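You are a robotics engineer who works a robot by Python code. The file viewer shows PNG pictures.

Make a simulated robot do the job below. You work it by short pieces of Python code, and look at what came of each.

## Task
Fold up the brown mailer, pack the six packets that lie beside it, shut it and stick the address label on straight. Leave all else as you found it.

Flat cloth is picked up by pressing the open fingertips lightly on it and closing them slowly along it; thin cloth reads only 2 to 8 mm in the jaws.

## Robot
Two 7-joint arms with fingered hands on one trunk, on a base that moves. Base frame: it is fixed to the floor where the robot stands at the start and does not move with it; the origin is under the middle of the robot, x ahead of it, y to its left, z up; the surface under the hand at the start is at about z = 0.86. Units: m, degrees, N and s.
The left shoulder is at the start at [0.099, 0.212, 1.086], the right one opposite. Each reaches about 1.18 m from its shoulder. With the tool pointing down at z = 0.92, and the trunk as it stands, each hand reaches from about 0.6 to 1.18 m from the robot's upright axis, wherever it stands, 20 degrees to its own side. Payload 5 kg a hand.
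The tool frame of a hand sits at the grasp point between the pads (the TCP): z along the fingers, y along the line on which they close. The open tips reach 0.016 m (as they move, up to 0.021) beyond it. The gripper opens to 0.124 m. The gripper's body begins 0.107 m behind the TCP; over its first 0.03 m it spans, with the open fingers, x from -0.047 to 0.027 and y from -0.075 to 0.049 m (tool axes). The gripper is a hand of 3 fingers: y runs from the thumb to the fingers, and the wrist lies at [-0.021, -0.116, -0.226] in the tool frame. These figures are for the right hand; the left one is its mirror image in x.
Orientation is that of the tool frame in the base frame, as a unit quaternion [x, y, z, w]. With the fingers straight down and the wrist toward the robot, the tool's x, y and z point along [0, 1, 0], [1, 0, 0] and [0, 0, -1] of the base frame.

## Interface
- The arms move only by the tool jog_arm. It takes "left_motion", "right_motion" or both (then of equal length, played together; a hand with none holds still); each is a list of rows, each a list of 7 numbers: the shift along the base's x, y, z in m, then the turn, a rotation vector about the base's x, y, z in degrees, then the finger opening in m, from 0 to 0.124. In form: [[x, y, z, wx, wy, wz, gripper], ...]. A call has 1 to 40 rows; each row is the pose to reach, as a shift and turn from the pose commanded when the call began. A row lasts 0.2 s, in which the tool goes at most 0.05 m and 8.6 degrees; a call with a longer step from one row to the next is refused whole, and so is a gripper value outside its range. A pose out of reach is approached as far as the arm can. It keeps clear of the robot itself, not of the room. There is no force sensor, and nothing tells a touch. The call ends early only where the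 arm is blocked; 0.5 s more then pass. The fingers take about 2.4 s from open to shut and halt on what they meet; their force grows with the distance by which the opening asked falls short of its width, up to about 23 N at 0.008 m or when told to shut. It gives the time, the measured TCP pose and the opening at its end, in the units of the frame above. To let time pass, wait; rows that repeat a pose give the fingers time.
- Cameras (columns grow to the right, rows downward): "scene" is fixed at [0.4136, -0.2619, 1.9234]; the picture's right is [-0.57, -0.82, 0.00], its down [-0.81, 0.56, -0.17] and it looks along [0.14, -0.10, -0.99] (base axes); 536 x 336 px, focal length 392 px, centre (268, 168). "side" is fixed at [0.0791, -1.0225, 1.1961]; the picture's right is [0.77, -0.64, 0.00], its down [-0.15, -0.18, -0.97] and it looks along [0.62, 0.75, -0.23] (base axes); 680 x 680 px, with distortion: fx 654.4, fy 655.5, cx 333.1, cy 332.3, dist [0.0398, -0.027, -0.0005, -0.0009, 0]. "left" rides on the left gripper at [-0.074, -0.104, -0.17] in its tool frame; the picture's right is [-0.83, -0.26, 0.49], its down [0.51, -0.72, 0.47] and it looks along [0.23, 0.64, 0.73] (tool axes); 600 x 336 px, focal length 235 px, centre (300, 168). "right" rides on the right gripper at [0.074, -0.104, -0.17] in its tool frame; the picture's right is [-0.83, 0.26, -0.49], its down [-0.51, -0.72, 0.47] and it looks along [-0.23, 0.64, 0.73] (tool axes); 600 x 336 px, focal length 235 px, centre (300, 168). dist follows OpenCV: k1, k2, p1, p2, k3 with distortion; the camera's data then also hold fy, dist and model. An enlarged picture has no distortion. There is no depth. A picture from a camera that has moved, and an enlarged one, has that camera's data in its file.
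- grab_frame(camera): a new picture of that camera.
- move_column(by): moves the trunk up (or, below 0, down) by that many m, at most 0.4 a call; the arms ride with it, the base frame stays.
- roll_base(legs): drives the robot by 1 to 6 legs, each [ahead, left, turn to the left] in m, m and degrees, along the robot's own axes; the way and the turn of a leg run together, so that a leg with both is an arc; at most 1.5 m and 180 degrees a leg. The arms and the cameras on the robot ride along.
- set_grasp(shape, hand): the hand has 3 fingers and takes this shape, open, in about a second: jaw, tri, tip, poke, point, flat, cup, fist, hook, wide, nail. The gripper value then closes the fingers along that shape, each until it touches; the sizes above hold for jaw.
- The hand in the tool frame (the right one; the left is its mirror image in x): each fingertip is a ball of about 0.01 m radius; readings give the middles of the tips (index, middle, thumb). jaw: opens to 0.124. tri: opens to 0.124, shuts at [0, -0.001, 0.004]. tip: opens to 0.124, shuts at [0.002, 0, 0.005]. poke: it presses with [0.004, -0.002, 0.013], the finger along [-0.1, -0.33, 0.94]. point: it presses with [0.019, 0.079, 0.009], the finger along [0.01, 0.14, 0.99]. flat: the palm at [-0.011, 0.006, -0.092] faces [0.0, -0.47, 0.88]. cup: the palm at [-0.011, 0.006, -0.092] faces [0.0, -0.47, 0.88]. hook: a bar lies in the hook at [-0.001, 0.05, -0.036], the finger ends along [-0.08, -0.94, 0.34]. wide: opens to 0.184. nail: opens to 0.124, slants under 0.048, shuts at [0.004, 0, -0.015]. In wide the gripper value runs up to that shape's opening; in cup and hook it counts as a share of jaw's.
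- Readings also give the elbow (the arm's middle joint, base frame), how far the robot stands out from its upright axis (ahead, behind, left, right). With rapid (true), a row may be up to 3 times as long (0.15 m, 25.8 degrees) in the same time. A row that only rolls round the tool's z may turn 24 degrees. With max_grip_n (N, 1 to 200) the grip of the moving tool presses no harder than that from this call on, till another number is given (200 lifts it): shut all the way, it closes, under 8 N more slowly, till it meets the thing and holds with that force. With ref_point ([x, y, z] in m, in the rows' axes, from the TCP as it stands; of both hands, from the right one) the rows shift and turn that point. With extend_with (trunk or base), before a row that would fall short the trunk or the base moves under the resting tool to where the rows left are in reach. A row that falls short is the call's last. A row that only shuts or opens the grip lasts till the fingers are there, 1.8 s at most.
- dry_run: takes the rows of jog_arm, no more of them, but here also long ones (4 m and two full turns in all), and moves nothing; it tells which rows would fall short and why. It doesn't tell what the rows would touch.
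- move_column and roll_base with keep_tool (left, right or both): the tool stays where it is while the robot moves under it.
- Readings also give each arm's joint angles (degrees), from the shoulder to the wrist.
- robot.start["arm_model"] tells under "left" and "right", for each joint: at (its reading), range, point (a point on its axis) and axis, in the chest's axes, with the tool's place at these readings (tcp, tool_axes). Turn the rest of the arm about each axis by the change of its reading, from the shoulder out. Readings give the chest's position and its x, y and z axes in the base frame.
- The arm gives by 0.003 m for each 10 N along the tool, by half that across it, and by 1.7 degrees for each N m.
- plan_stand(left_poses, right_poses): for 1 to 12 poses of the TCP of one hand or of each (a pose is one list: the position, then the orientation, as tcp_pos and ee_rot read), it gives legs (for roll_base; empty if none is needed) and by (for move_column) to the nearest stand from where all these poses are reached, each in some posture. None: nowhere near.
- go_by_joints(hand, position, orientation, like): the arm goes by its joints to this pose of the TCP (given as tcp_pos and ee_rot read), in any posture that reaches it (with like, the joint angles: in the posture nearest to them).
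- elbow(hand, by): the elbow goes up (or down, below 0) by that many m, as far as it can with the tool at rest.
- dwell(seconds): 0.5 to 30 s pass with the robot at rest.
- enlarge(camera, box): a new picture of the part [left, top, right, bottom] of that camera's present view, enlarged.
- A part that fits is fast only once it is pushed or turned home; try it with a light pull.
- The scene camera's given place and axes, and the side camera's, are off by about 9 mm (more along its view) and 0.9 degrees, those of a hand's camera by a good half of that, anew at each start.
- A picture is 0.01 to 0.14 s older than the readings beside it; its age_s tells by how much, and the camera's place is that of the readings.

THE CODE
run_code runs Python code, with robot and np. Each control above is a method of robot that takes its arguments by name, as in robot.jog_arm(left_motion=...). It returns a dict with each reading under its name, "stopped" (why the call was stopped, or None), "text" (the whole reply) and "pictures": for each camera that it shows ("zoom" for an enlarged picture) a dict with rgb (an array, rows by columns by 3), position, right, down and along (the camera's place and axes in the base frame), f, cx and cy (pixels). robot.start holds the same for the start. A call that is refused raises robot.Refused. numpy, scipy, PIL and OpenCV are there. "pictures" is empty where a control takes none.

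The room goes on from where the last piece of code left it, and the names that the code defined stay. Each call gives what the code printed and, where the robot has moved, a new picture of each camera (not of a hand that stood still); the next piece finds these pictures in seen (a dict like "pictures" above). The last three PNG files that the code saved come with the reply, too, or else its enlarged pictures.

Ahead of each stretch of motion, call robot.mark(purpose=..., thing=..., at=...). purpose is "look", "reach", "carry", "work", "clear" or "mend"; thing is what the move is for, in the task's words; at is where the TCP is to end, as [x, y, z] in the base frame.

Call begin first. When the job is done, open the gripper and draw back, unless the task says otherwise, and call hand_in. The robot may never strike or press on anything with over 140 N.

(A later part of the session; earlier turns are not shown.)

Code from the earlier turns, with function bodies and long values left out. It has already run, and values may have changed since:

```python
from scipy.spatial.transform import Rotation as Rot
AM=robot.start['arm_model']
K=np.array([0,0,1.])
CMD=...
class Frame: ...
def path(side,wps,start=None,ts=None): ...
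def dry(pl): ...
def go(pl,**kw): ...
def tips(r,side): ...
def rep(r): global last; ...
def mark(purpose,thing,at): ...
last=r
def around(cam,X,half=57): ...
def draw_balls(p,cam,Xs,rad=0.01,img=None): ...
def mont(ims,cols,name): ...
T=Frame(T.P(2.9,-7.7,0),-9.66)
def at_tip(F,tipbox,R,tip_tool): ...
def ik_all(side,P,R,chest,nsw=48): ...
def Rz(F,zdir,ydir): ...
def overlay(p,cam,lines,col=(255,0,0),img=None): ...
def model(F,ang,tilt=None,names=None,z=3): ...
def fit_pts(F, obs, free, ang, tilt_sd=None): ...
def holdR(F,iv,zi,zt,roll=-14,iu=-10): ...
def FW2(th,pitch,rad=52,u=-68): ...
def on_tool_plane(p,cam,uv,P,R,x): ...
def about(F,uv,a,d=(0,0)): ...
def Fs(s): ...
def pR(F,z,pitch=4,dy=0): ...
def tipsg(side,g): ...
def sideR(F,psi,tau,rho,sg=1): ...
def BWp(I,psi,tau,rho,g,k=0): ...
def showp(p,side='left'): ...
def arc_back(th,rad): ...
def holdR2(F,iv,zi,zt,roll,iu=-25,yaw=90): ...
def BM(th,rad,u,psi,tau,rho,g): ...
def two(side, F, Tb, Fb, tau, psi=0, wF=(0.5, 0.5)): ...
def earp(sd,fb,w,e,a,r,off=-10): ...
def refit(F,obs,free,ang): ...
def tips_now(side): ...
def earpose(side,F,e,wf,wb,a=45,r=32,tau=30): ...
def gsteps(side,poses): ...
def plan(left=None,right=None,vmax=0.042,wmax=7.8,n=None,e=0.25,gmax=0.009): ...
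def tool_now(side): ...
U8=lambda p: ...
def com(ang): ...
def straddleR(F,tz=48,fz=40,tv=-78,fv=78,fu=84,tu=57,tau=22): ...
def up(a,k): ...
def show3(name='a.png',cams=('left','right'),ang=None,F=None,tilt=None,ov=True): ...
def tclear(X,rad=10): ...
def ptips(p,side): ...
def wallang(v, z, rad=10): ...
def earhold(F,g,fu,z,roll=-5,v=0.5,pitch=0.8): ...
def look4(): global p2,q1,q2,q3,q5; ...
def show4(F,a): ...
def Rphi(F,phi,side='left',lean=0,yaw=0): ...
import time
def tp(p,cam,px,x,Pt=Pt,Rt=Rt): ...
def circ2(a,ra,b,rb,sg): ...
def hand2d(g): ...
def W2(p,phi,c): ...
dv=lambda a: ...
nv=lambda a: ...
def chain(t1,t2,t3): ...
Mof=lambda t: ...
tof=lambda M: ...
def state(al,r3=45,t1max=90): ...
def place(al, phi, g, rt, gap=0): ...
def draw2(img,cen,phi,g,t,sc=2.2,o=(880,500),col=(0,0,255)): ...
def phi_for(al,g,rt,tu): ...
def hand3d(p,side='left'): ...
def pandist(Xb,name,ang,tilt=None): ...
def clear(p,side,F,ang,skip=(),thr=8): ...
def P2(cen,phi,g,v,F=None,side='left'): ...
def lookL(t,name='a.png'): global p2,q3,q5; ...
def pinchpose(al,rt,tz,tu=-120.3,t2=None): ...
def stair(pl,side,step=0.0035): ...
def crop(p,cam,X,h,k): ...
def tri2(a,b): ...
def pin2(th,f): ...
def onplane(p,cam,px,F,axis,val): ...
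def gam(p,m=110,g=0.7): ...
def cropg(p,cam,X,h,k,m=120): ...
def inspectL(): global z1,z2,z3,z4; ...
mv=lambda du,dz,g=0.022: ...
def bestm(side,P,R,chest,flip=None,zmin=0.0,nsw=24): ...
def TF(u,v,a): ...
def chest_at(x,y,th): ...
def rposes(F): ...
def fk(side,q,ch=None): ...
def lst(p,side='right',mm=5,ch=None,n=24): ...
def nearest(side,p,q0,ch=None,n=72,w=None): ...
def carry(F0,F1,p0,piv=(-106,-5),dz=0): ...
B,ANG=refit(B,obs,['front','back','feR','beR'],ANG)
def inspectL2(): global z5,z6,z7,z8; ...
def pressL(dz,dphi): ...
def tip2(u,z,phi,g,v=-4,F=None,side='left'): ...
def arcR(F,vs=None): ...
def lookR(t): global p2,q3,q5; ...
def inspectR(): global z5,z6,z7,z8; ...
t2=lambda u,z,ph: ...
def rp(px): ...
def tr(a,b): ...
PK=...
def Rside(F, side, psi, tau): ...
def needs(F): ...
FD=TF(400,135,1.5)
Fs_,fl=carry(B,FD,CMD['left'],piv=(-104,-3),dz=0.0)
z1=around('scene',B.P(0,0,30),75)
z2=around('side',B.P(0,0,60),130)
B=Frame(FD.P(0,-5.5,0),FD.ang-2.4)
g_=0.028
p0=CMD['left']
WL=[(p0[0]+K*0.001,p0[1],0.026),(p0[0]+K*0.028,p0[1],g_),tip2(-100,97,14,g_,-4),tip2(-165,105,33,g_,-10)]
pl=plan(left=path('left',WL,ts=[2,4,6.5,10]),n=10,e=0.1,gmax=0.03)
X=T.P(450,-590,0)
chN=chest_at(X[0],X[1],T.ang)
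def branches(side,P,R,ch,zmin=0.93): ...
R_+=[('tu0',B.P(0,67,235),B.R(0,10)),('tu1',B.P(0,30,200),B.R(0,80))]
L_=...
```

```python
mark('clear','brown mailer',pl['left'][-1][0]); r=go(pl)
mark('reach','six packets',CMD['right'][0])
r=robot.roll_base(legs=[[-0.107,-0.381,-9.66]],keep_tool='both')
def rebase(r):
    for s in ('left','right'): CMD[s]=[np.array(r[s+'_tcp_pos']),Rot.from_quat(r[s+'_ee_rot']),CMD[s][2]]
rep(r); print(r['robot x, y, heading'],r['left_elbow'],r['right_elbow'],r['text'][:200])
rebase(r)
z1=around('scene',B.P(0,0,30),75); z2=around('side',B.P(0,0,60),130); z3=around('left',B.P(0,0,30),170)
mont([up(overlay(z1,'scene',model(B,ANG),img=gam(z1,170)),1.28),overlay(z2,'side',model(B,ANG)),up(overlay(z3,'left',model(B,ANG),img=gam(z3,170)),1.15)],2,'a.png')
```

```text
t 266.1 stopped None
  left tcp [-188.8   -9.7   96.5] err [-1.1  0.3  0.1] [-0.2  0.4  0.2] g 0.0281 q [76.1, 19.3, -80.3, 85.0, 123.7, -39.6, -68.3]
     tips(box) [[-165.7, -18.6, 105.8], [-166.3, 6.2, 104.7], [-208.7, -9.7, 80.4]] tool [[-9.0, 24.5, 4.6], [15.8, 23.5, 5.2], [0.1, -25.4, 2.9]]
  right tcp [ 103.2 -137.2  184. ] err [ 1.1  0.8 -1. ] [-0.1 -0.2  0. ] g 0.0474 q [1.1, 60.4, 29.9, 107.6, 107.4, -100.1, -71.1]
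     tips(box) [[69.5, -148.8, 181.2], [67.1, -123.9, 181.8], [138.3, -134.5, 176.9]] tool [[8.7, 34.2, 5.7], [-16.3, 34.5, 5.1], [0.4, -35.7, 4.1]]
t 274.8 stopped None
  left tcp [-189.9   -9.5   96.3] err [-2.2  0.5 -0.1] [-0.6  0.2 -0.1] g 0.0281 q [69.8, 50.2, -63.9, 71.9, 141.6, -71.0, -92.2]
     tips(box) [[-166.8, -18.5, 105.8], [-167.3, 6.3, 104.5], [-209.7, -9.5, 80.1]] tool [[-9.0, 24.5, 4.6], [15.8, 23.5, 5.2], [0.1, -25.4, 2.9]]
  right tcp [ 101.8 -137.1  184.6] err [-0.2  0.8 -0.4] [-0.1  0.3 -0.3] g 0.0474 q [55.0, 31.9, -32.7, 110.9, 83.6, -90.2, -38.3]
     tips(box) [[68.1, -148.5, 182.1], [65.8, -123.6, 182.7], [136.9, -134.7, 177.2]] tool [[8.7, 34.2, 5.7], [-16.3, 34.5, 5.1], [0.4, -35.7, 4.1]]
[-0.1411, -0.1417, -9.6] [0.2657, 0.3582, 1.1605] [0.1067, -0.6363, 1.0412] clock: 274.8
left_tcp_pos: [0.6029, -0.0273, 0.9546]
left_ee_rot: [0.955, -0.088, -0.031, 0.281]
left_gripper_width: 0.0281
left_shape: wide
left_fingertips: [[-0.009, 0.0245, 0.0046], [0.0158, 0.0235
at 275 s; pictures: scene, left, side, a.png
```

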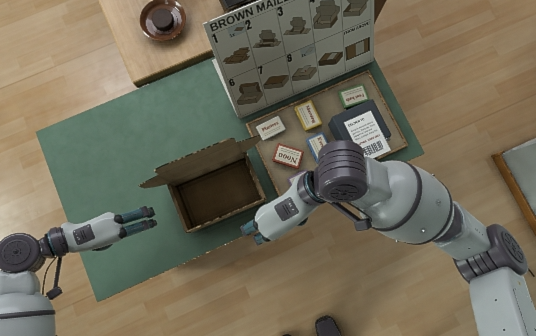

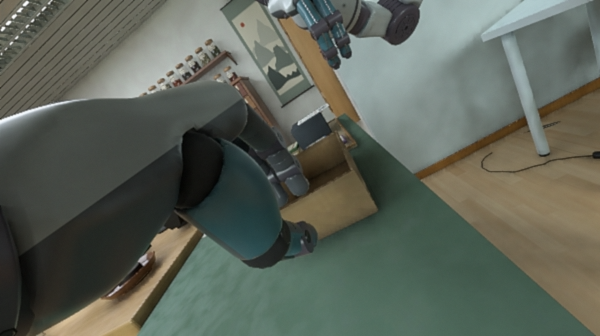

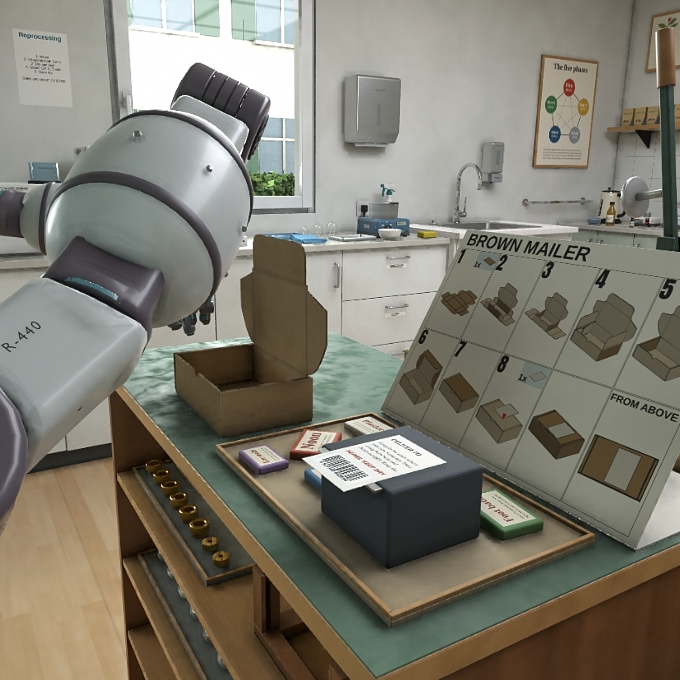

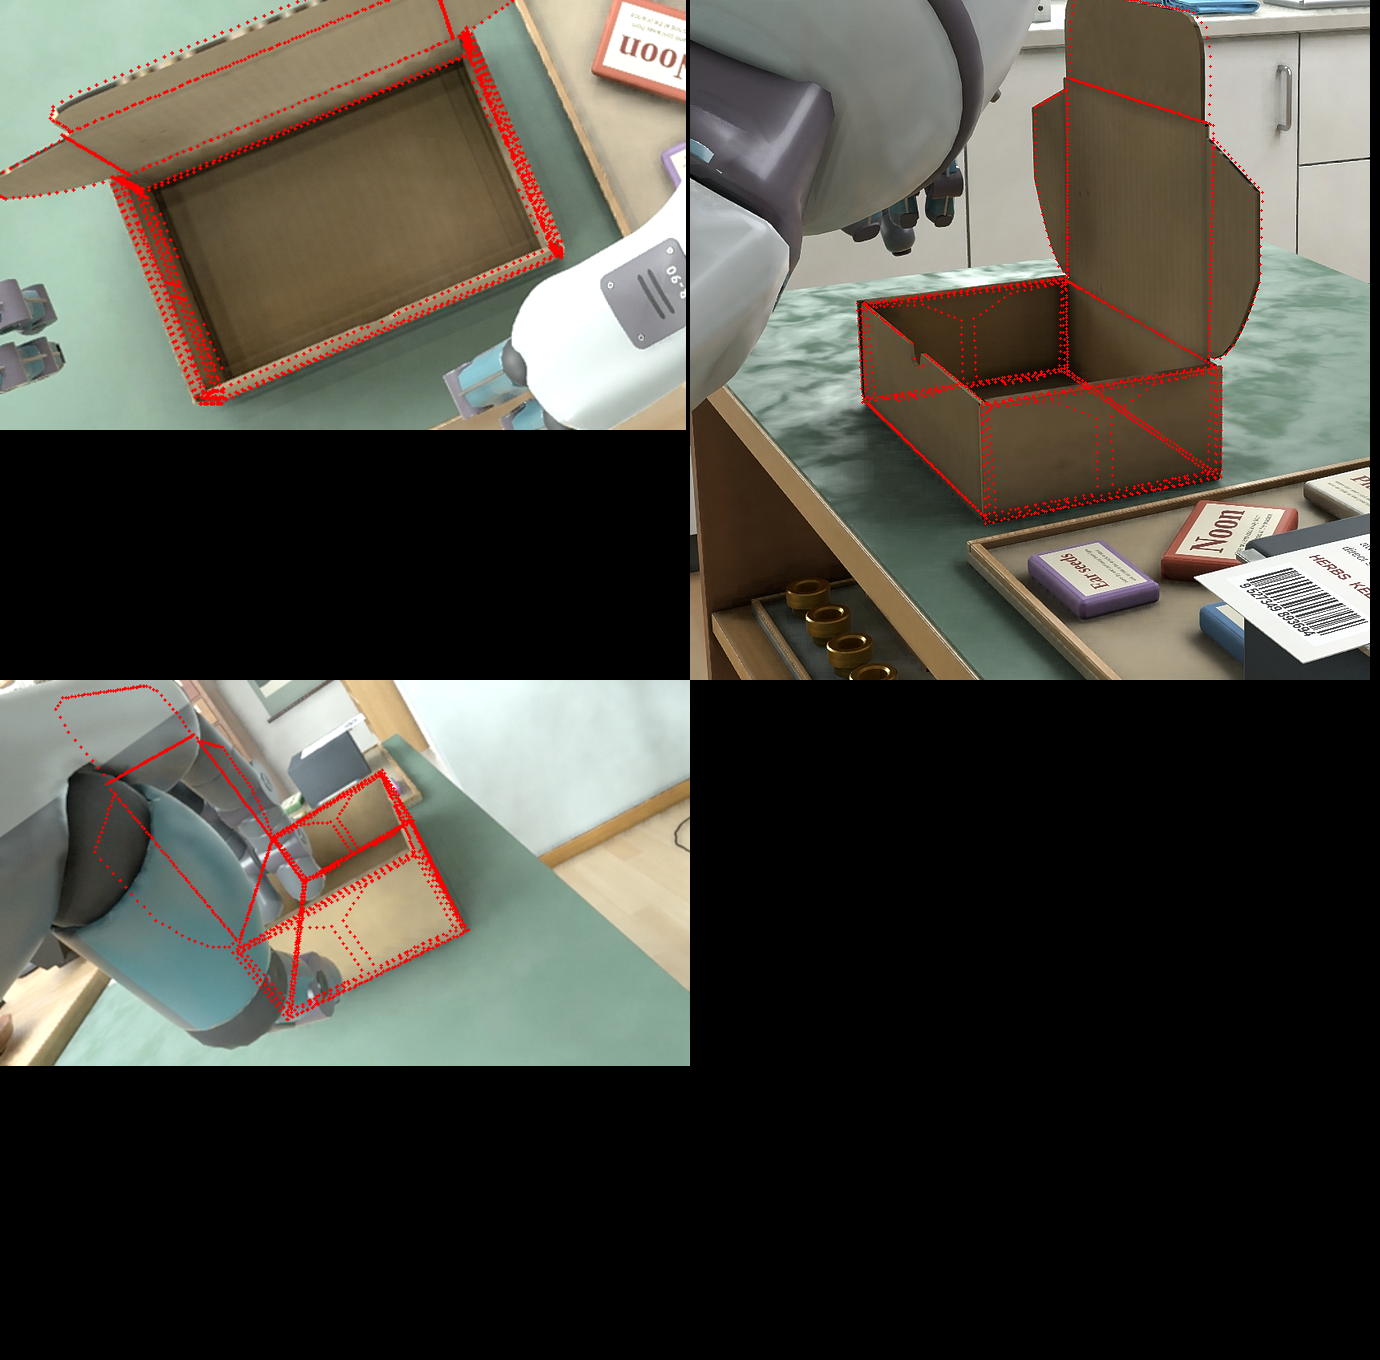

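```python
zs=[around('scene',B.P(u,v,64),16) for u,v in ((-107,-66),(107,-66),(-107,66),(107,66))]
nm=['outR','outL','front','back']
mont([up(overlay(z,'scene',model(B,ANG,names=nm,z=0),img=gam(z,170)),1.25) for z in zs],2,'a.png')
ys=[around('side',B.P(u,v,z),22) for u,v,z in ((-107,-66,45),(107,-66,45),(107,66,45),(110,66,200))]
mont([overlay(z,'side',model(B,ANG,names=nm+['lid','dustR','tuck'],z=0),img=gam(z,170)) for z in ys],2,'b.png')
```

```text
at 275 s; pictures: a.png, b.png
```

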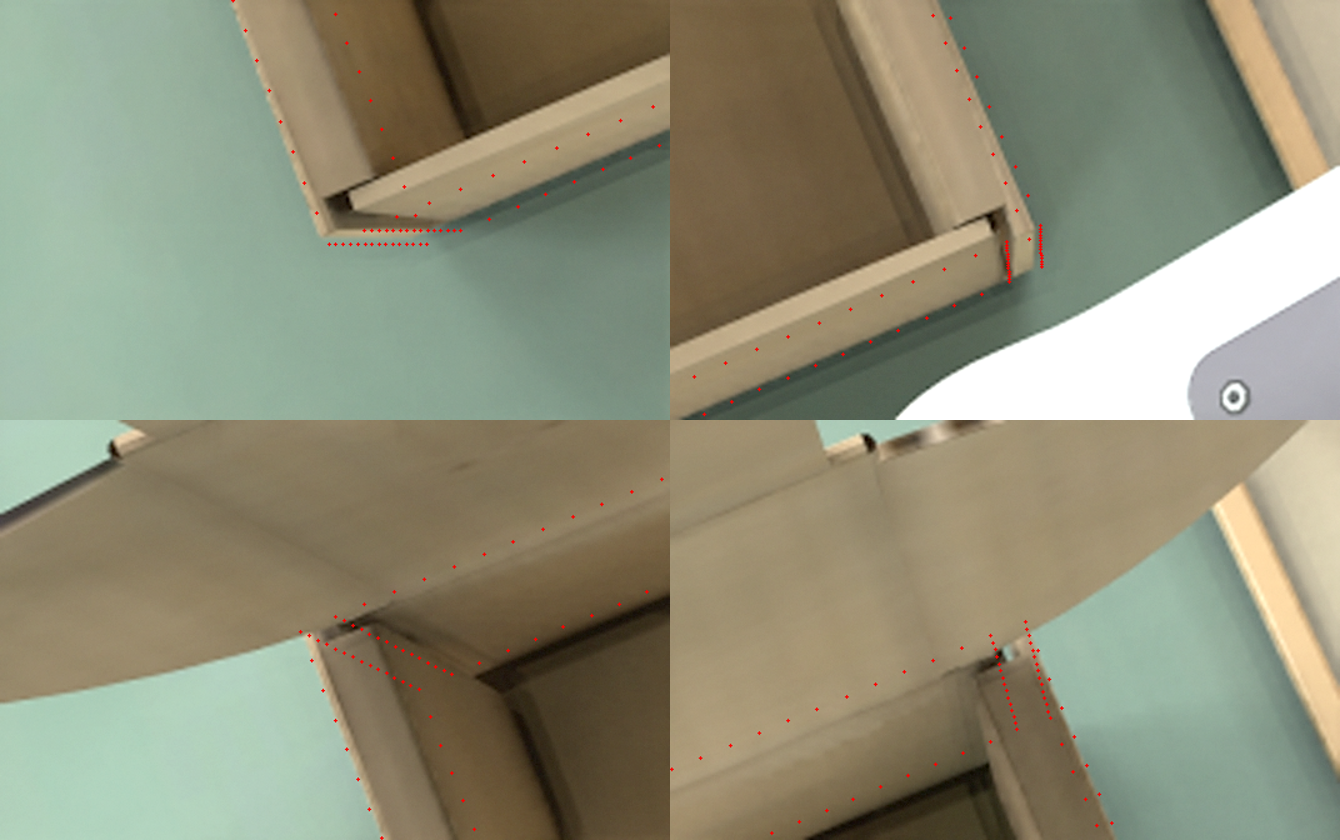

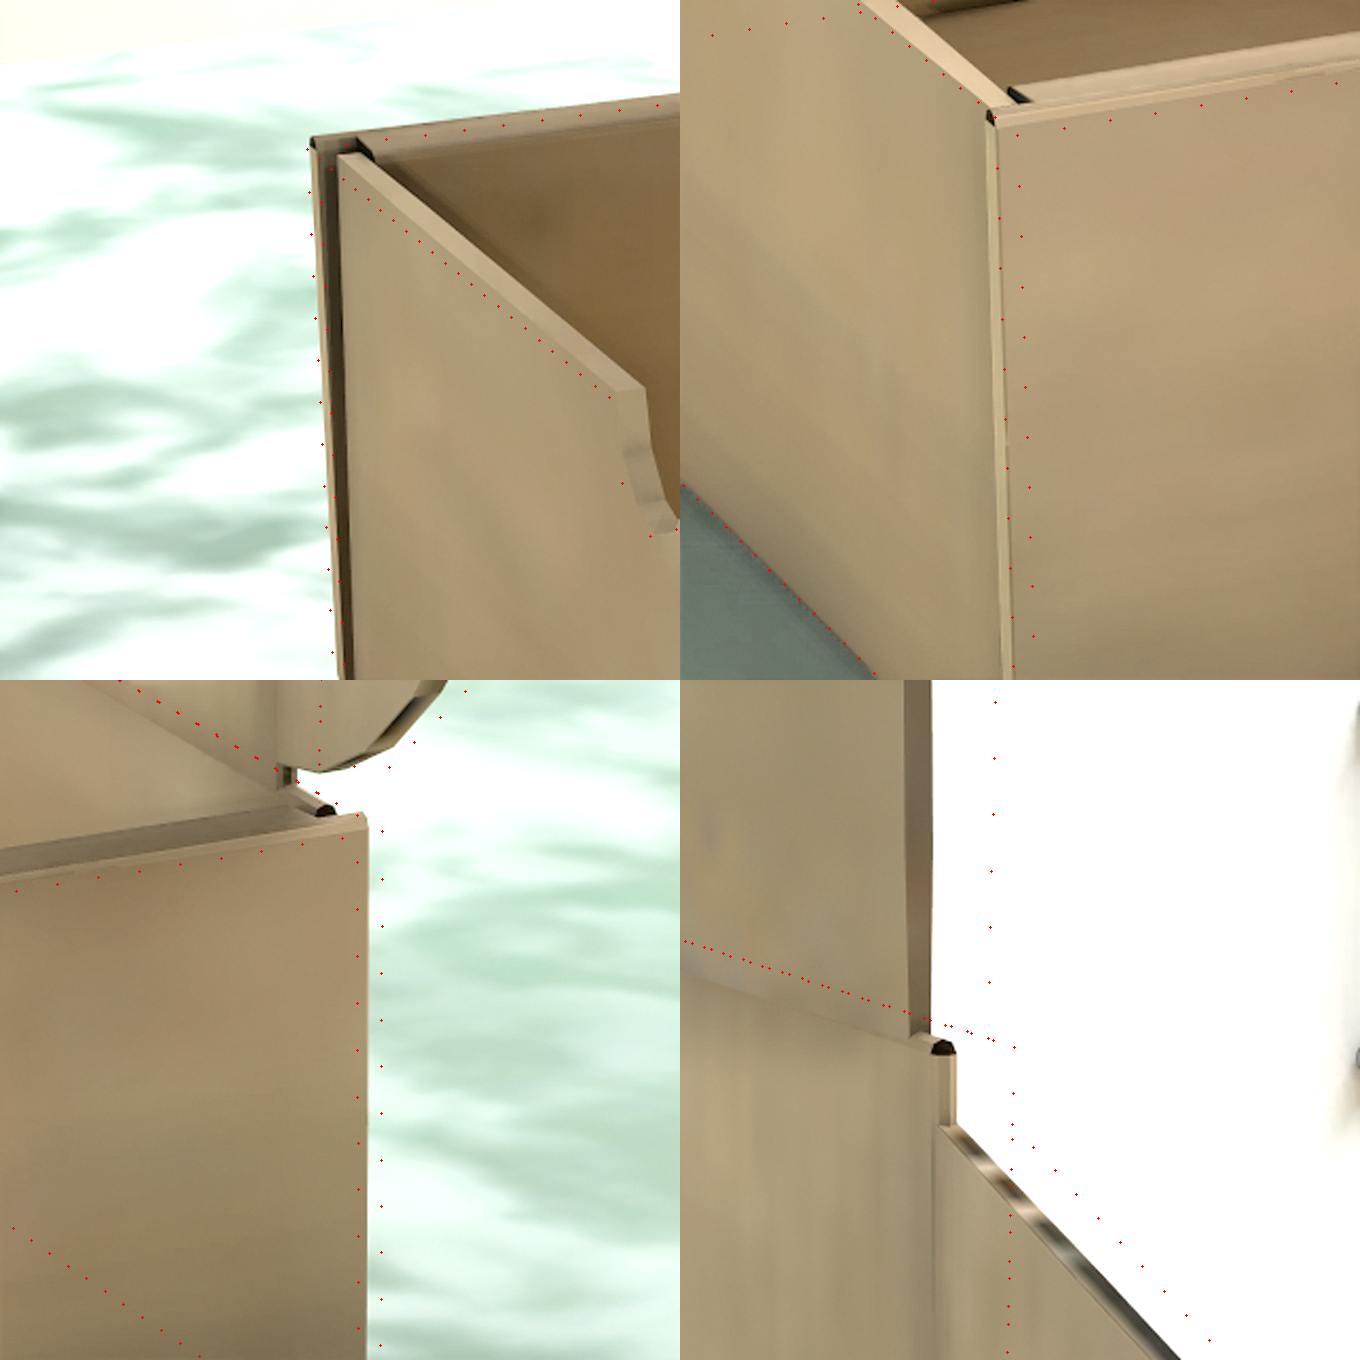

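```python
B=Frame(B.P(-0.8,0.2,0),B.ang); ANG.update(back=91.8,lid=-1.8,front=91.8); print(T.inv(B.o),B.ang-T.ang)
FL=4.5
def gp(F,u,v,zfloor,yaw,g,cx=-2,roll=0,dz=0):
    R=F.R(yaw,-0.5,roll); return (at_tip(F,(u,v,zfloor+13.6+dz),R,(cx,0,4.5)),R,g)
def boxd(q,lo,hi): return np.linalg.norm(np.maximum(np.maximum(np.array(lo)-q,q-np.array(hi)),0),axis=1)
def obst(p,side='right',thr=8,held=None):
    n,X,r=hand3d(p,side); q=T.inv(X); res=[]
    if held is not None:
        c=np.array([[sx*held[1]/2+held[2],sy*held[0]/2,18] for sx in (-1,0,1) for sy in (-1,0,1)]); Xh=p[0]+p[1].apply(c/1000); q=np.r_[q,T.inv(Xh)]; n=n+['pk']*9; r=np.r_[r,np.zeros(9)]
        for k in ('front','back','lid','dustR','topR','topL','inR','inL'):
            d=pandist(B.inv(Xh),k,ANG).min()
            if d<thr: res.append('pk-%s %.0f'%(k,d))
    for nm,d in (('disp',boxd(q,(750,64,0),(870,184,83))),('label',boxd(q,(772,40,80),(849,156,84))),('card',np.where((q[:,0]>534-r)&(q[:,2]<290),(300-q[:,1])*0.87+(q[:,2]-5)*0.494,99))):
        d=d-r; i=d.argmin()
        if d[i]<thr: res.append('%s-%s %.0f'%(n[i],nm,d[i]))
    return res+[c for c in clear(p,side,B,ANG,thr=thr,skip=('feR','beR','feL','beL')) if 'table' not in c]
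def chk(pl,side='right',thr=8,held=None):
    for i,p in enumerate(pl[side]):
        c=obst(p,side,thr,held)
        if c: print(i,T.inv(p[0]).round(0),c)
u,v,yaw=PK['foot'][:3]; G1=gp(T,u,v,FL,yaw,0.085,-5,-4); H1=gp(T,u,v,FL,yaw,0.085,-5,-4,dz=50)
pl=plan(right=path('right',[(T.P(690,115,170),T.R(90,2,-2),0.07),gp(T,u-22,v-8,FL,yaw,0.085,-5,-4,dz=112),H1]),e=0.3); print(len(pl['right'])); chk(pl,thr=12); dry(pl)
mark('reach','Foot bath packet',G1[0]); r=go(pl); print(r['right_elbow'])
def pkline(k,F=None,c=None,z=None):
    u,v,yaw,Ly,Lx,h=PK[k]
    if c is not None: u,v,yaw=c
    F=F or T; a=np.radians(yaw); ey=np.array([-np.sin(a),np.cos(a)]); ex=np.array([np.cos(a),np.sin(a)]); z=FL+h if z is None else z
    return [F.P(np.array([[*(np.array([u,v])+sy*Ly/2*ey+sx*Lx/2*ex),z] for sx,sy in ((-1,-1),(1,-1),(1,1),(-1,1),(-1,-1))]))]
def seepk(k,half=70):
    global z1,z2
    X=T.P(PK[k][0],PK[k][1],15); z1=around('right',X,half); z2=around('side',X+K*0.02,57)
    mont([up(overlay(z1,'right',pkline(k),img=gam(z1,200)),1.15),draw_balls(z2,'side',tips(last,'right'),img=overlay(z2,'side',pkline(k)))],2,'a.png')
seepk('foot')
```

```text
[399.3472 129.7144   0.    ] -0.9000000000000004
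16
16 rows: every row is in reach
right fingertips at the last pose, as now bent (base frame): [[0.593, -0.64, 0.925], [0.617, -0.647, 0.926], [0.583, -0.71, 0.927]]
t 278.5 stopped None
  left tcp [-188.9   -9.3   96.7] err [0.2 0.3 0.4] [0.1 0.  0. ] g 0.0281 q [69.8, 50.2, -63.9, 71.9, 141.6, -71.0, -92.2]
     tips(box) [[-165.8, -18.3, 106.2], [-166.3, 6.5, 104.9], [-208.6, -9.3, 80.5]] tool [[-9.0, 24.5, 4.6], [15.8, 23.5, 5.2], [0.1, -25.4, 2.9]]
  right tcp [450.6  98.7  71.7] err [ 0.4  0.9 -0.5] [-0.2 -0.   0.2] g 0.0865 q [67.1, 36.6, -28.8, 55.1, 81.3, -90.7, -84.2]
     tips(box) [[398.7, 93.8, 65.6], [399.6, 119.0, 67.6], [503.8, 94.7, 68.4]] tool [[9.4, 51.4, 5.0], [-15.9, 52.5, 4.7], [-0.1, -53.3, 3.8]]
[0.1411, -0.6798, 1.1247]
at 278 s; pictures: scene, right, side, a.png
```

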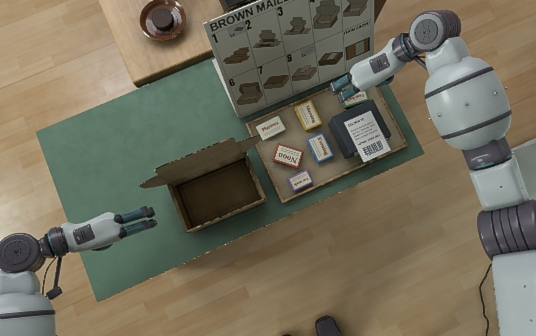

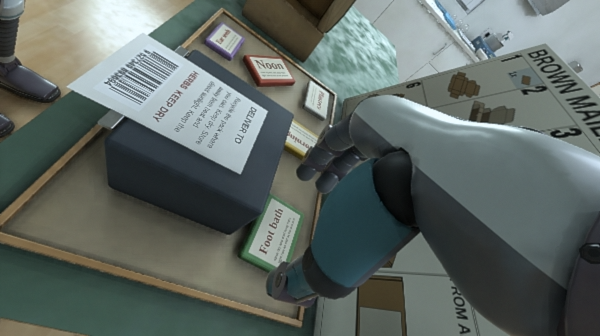

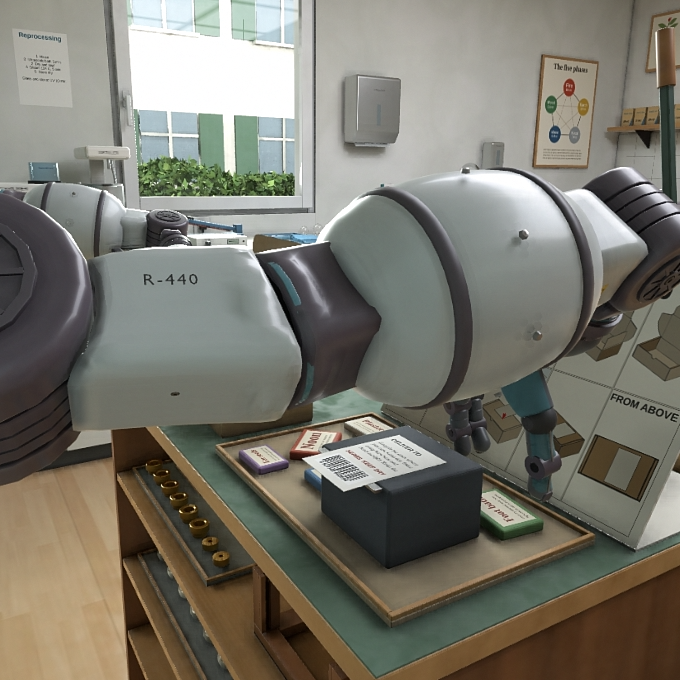

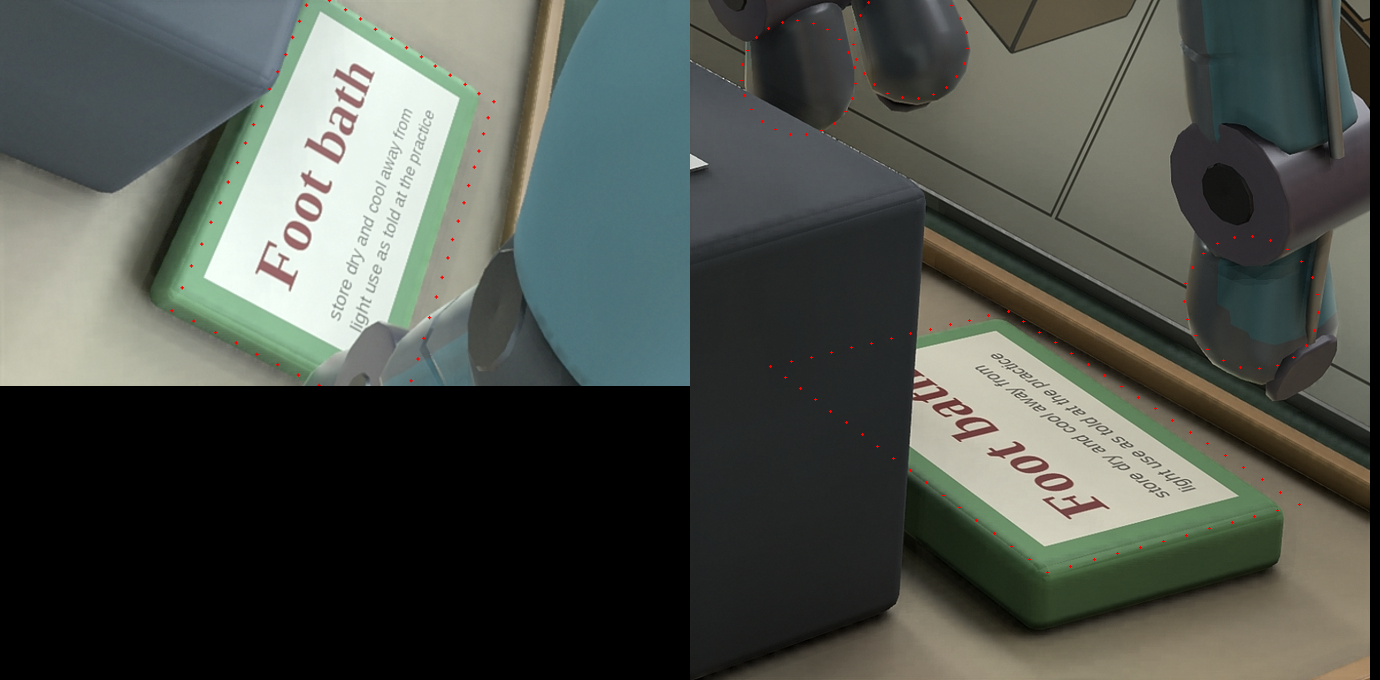

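```python
PK={'foot':(851.6,223.6,84.3,75,50.5,14),'plast':(601.4,234.2,92.5,70,45,12),'morn':(710.9,225.3,89.2,51,75,14),'eve':(702.2,130.1,0,75,51,14),'noon':(611.9,144.2,47.8,75,51,14),'ear':(614,70.1,91,60,40,12)}
u,v,yaw=PK['foot'][:3]; G1=gp(T,u,v,FL,yaw,0.084,-5,-4,dz=0.3)
pl=plan(right=path('right',[G1]),vmax=0.02,e=0.4); pl['right']=[(p,R,0.085) for p,R,g in pl['right']]+[(G1[0],G1[1],0.06)]; chk(pl,thr=5)
r=go(pl,max_grip_n=10); time.sleep(0.5); tool_now('right'); print(T.inv(tips(r,'right')).round(1)); seepk('foot',110)
```

```text
t 280.8 stopped None
  left tcp [-189.4   -9.9   96.2] err [-0.3 -0.3 -0.1] [0. 0. 0.] g 0.0281 q [69.8, 50.1, -63.9, 71.9, 141.6, -71.0, -92.2]
     tips(box) [[-166.3, -18.9, 105.7], [-166.8, 5.9, 104.4], [-209.1, -10.0, 80.0]] tool [[-9.0, 24.5, 4.6], [15.8, 23.5, 5.2], [0.1, -25.4, 2.9]]
  right tcp [446.5  95.3  24.3] err [-3.7 -0.4  1.8] [-0.1  0.6 -0. ] g 0.0699 q [65.1, 35.1, -28.7, 51.8, 80.8, -88.0, -87.8]
     tips(box) [[400.5, 91.1, 19.1], [403.7, 114.7, 20.6], [491.4, 90.8, 21.3]] tool [[8.4, 45.5, 4.7], [-15.5, 44.3, 4.8], [0.9, -45.1, 2.9]]
[[9.0, 48.0, 5.0], [-17.0, 45.0, 5.0], [1.0, -45.0, 3.0]] 0.06 [[402.0, 91.0, 17.0], [407.0, 117.0, 19.0], [495.0, 91.0, 20.0]]
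[[801.2 214.5  19.1]
 [804.8 238.1  20.6]
 [892.1 212.7  21.3]]
at 281 s; pictures: scene, right, side, a.png
```

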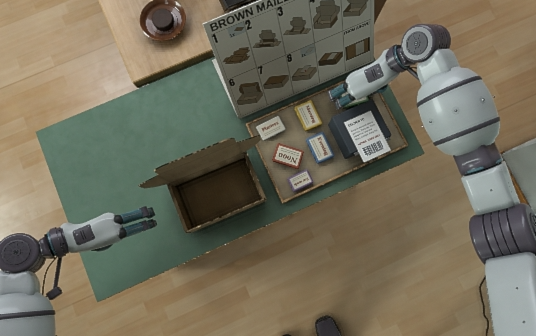

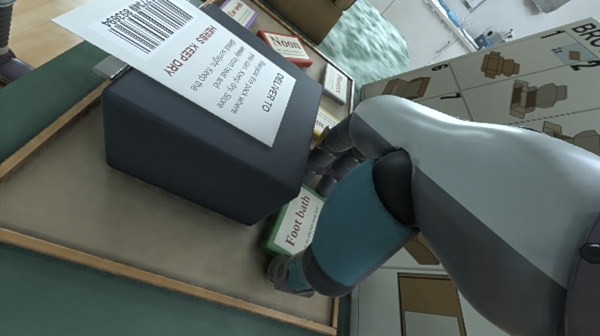

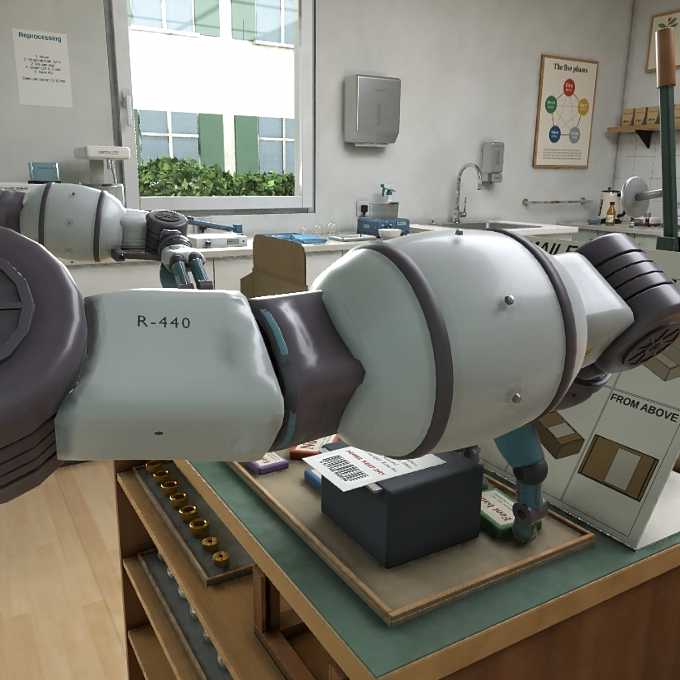

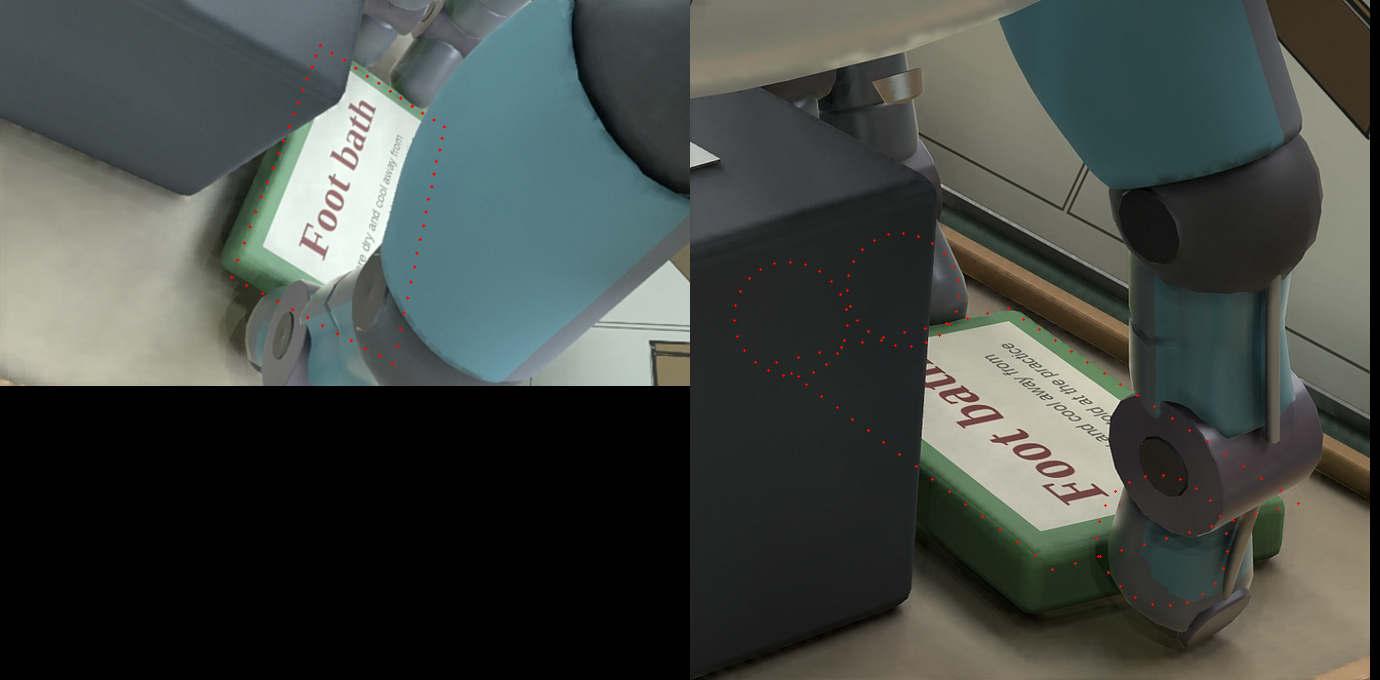

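```python
gh=0.06
PL1=lambda dz,g=gh:gp(B,29,25,3,90,g,-5,-4,dz)
W_=[gp(T,u,v+1,FL,yaw,gh,-5,-4,dz=45),gp(T,u-18,v-4,FL,yaw+1,gh,-5,-4,dz=105),gp(T,690,160,FL,88,gh,-5,-4,dz=112),gp(B,130,20,3,90,gh,-5,-4,dz=100),PL1(68)]
pl=plan(right=path('right',W_),e=0.2); print(len(pl['right'])); chk(pl,thr=9,held=(75,51,-5)); dry(pl)
mark('carry','Foot bath packet',PL1(0)[0]); r=go(pl); print(r['right_elbow'])
def heldline(k,cx,pose=None):
    P_,R_=(np.array(last['right_tcp_pos']),Rot.from_quat(last['right_ee_rot'])) if pose is None else pose
    return P_,R_
def seehold(k,c,zf,half=120):
    global z1,z2,z3
    ln=pkline(k,B,c,zf+PK[k][5]); X=np.mean(ln[0],0); z1=around('right',X,half); z2=around('side',X+K*0.06,90); z3=around('left',X,80); z4=around('scene',B.P(0,0,30),70)
    mont([up(overlay(z1,'right',ln+model(B,ANG,names=['front','back','topR']),img=gam(z1,180)),1.13),overlay(z2,'side',ln),up(overlay(z3,'left',ln,img=gam(z3,180)),1.13),up(gam(z4,170),1.26)],2,'a.png')
seehold('foot',(29,25,90),3+68)
```

```text
17
17 rows: every row is in reach
right fingertips at the last pose, as now bent (base frame): [[0.593, -0.199, 0.941], [0.617, -0.206, 0.943], [0.583, -0.291, 0.944]]
t 284.7 stopped None
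  left tcp [-188.8   -9.4   96.3] err [0.3 0.3 0. ] [0. 0. 0.] g 0.0281 q [69.8, 50.1, -64.0, 71.9, 141.6, -71.0, -92.2]
     tips(box) [[-165.8, -18.4, 105.8], [-166.2, 6.4, 104.5], [-208.6, -9.5, 80.1]] tool [[-9.0, 24.5, 4.6], [15.8, 23.5, 5.2], [0.1, -25.4, 2.9]]
  right tcp [27.8 20.3 87.9] err [-1.2  0.6 -0.8] [ 0.1 -0.4 -0.1] g 0.0688 q [62.8, 18.3, -41.3, 83.3, 68.5, -82.8, -49.2]
     tips(box) [[-17.4, 11.2, 81.8], [-16.5, 35.8, 83.8], [73.6, 20.3, 85.3]] tool [[9.5, 45.3, 4.7], [-15.1, 44.4, 4.5], [0.1, -45.8, 3.3]]
[0.1941, -0.5414, 1.0502]
at 285 s; pictures: scene, right, side, a.png
```

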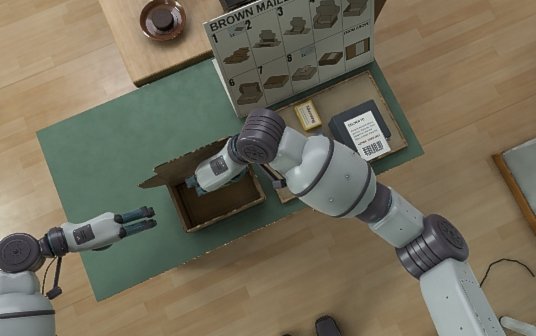

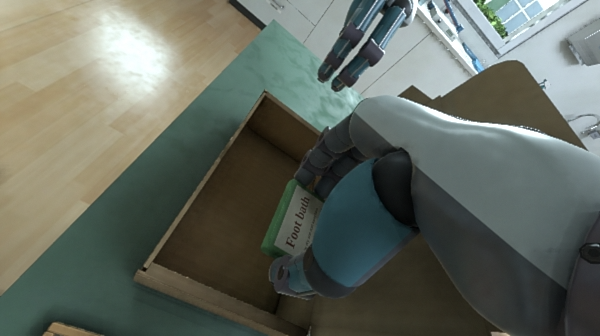

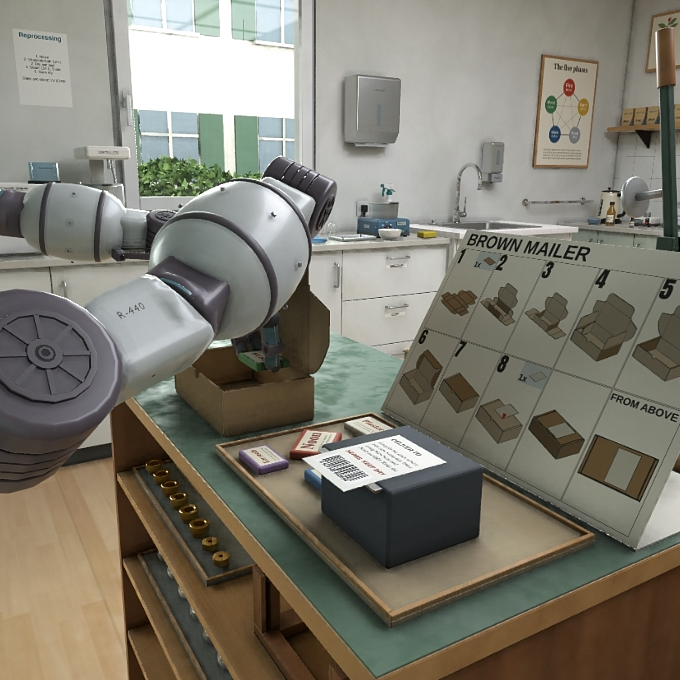

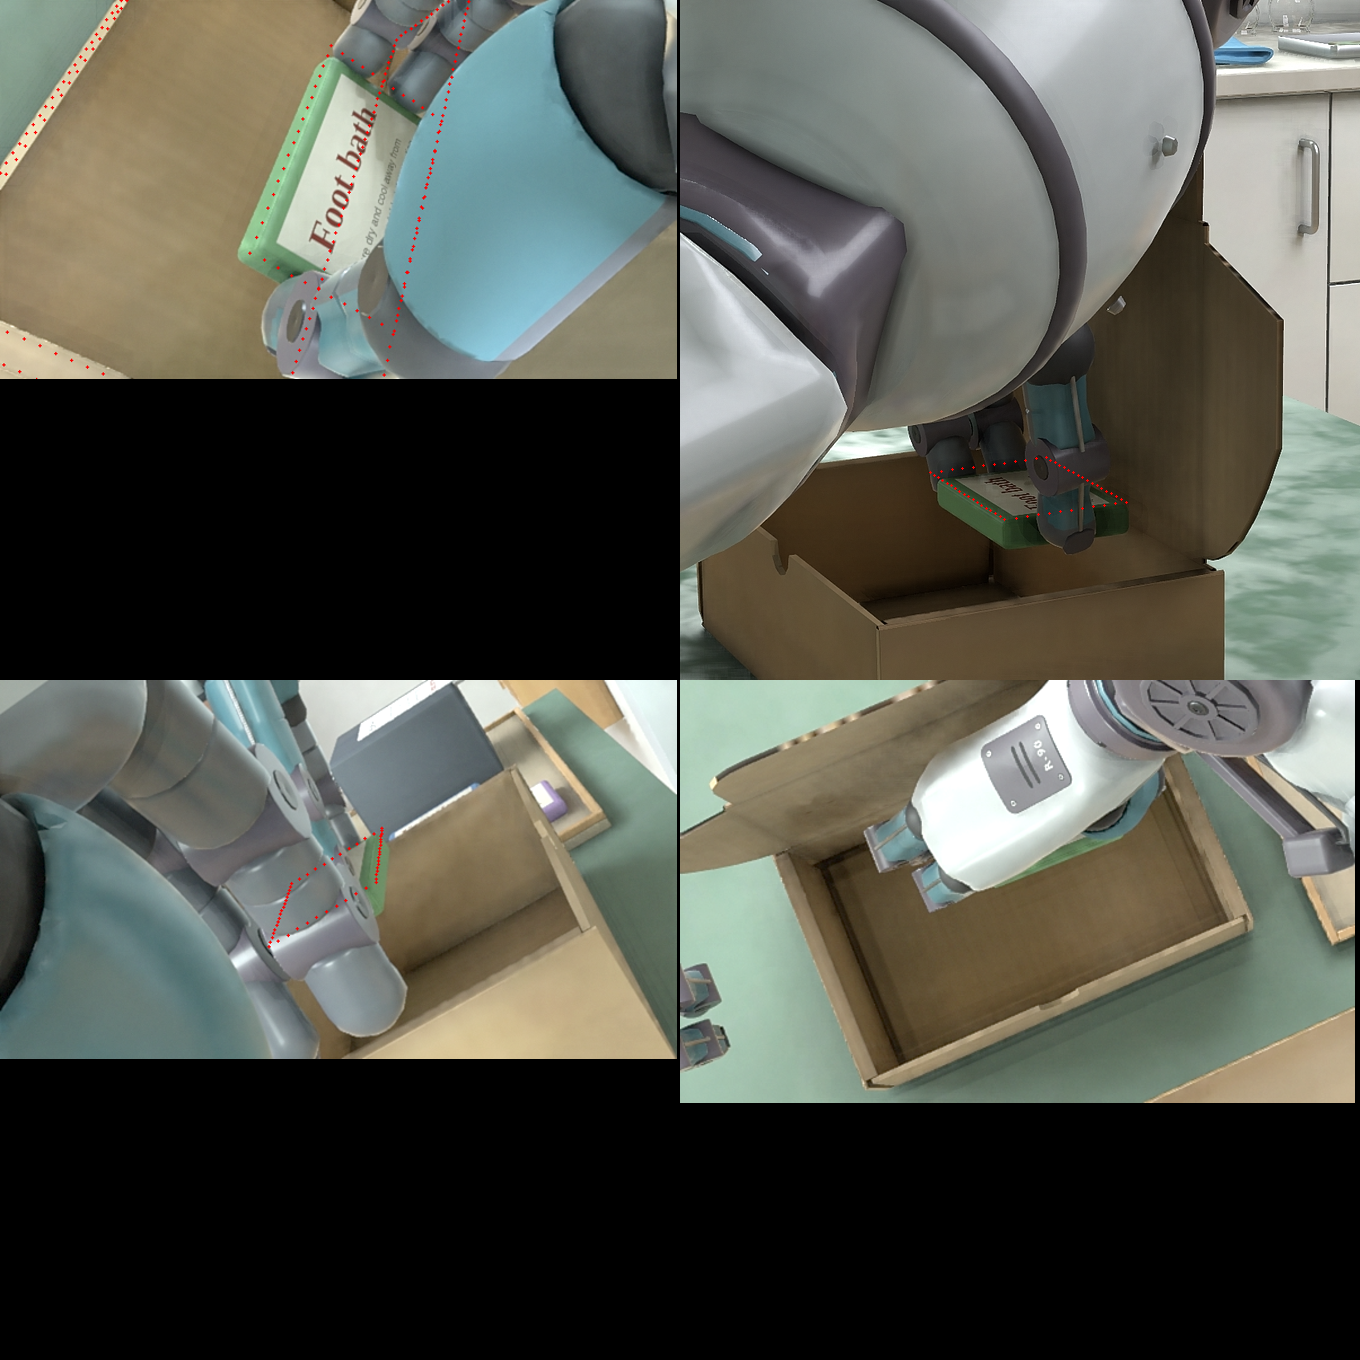

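```python
zs=[around('scene',B.P(u_,v_,64),16) for u_,v_ in ((-107,-66),(107,-66),(-107,66))]
nm=['outR','outL','front','back']
y1=around('side',B.P(110,60,170),75); y2=around('scene',B.P(70,65,240),40); y3=around('side',B.P(107,0,45),60)
mont([up(overlay(z,'scene',model(B,ANG,names=nm,z=0),img=gam(z,170)),1.25) for z in zs]+[up(overlay(y2,'scene',model(B,ANG,names=['lid','tuck','dustR']),img=gam(y2,170)),1.25)],2,'a.png')
mont([overlay(y,'side',model(B,ANG,names=nm+['lid','dustR','tuck'],z=0),img=gam(y,170)) for y in (y1,y3)],2,'b.png')
```

```text
at 285 s; pictures: a.png, b.png
```

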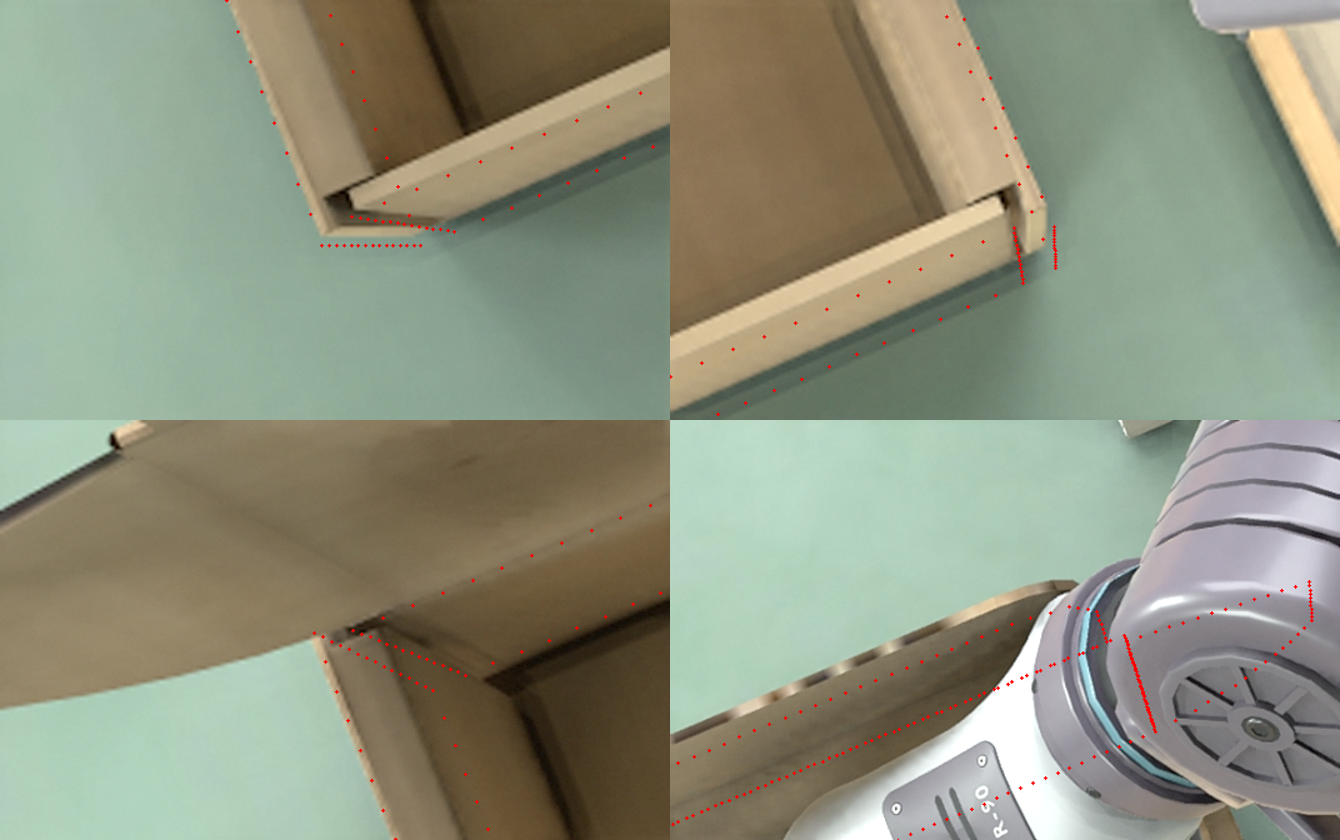

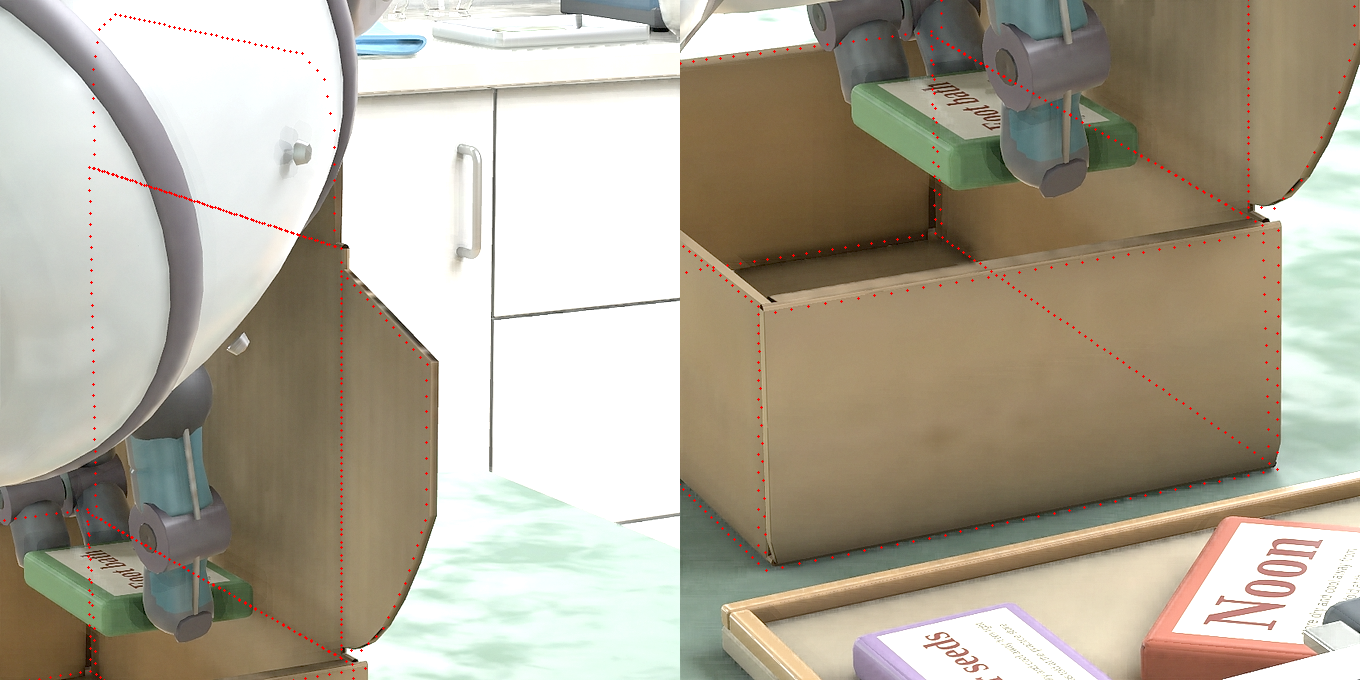

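```python
F_=Frame(B.o,B.ang+0.8); B=Frame(F_.o+B.P(-107,-66,0)-F_.P(-107,-66,0),F_.ang); B=Frame(B.P(0.5,0.3,0),B.ang); print(T.inv(B.o),B.ang-T.ang)
PL1=lambda dz,g=gh:gp(B,29,23.5,3,90,g,-5,-8,dz)
pl=plan(right=path('right',[PL1(45),PL1(3.0)]),vmax=0.022,e=0.4); chk(pl,thr=7,held=(75,51,-5))
pl['right']+=[PL1(3.0,0.081)]
dry(pl); r=go(pl); time.sleep(0.3); tool_now('right'); seehold('foot',(29,23.5,90),3)
```

```text
[398.9393 131.5155   0.    ] -0.09999999999999964
3 [428. 149.  23.] ['nail-base 0']
5 rows: every row is in reach
right fingertips at the last pose, as now bent (base frame): [[0.593, -0.2, 0.875], [0.616, -0.205, 0.878], [0.586, -0.292, 0.879]]
t 286.7 stopped None
  left tcp [-188.4   -8.8   96.2] err [ 0.4  0.1 -0.1] [0. 0. 0.] g 0.0281 q [69.8, 50.1, -64.0, 71.9, 141.6, -71.0, -92.2]
     tips(box) [[-165.5, -18.1, 105.7], [-165.6, 6.7, 104.4], [-208.2, -8.5, 80.0]] tool [[-9.0, 24.5, 4.6], [15.8, 23.5, 5.2], [0.1, -25.4, 2.9]]
  right tcp [28.1 20.  21.9] err [-0.8  2.1 -1.5] [0.1 0.  0. ] g 0.0817 q [58.4, 18.6, -42.5, 82.2, 65.4, -76.1, -54.8]
     tips(box) [[-24.8, 12.3, 15.4], [-22.0, 36.4, 19.3], [79.8, 20.1, 19.4]] tool [[8.6, 53.0, 4.9], [-15.8, 50.2, 4.5], [0.3, -51.6, 2.9]]
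[[8.0, 53.0, 5.0], [-17.0, 50.0, 6.0], [-1.0, -51.0, 3.0]] 0.081 [[-24.0, 10.0, 17.0], [-21.0, 35.0, 20.0], [80.0, 19.0, 21.0]]
at 287 s; pictures: scene, right, side, a.png
```

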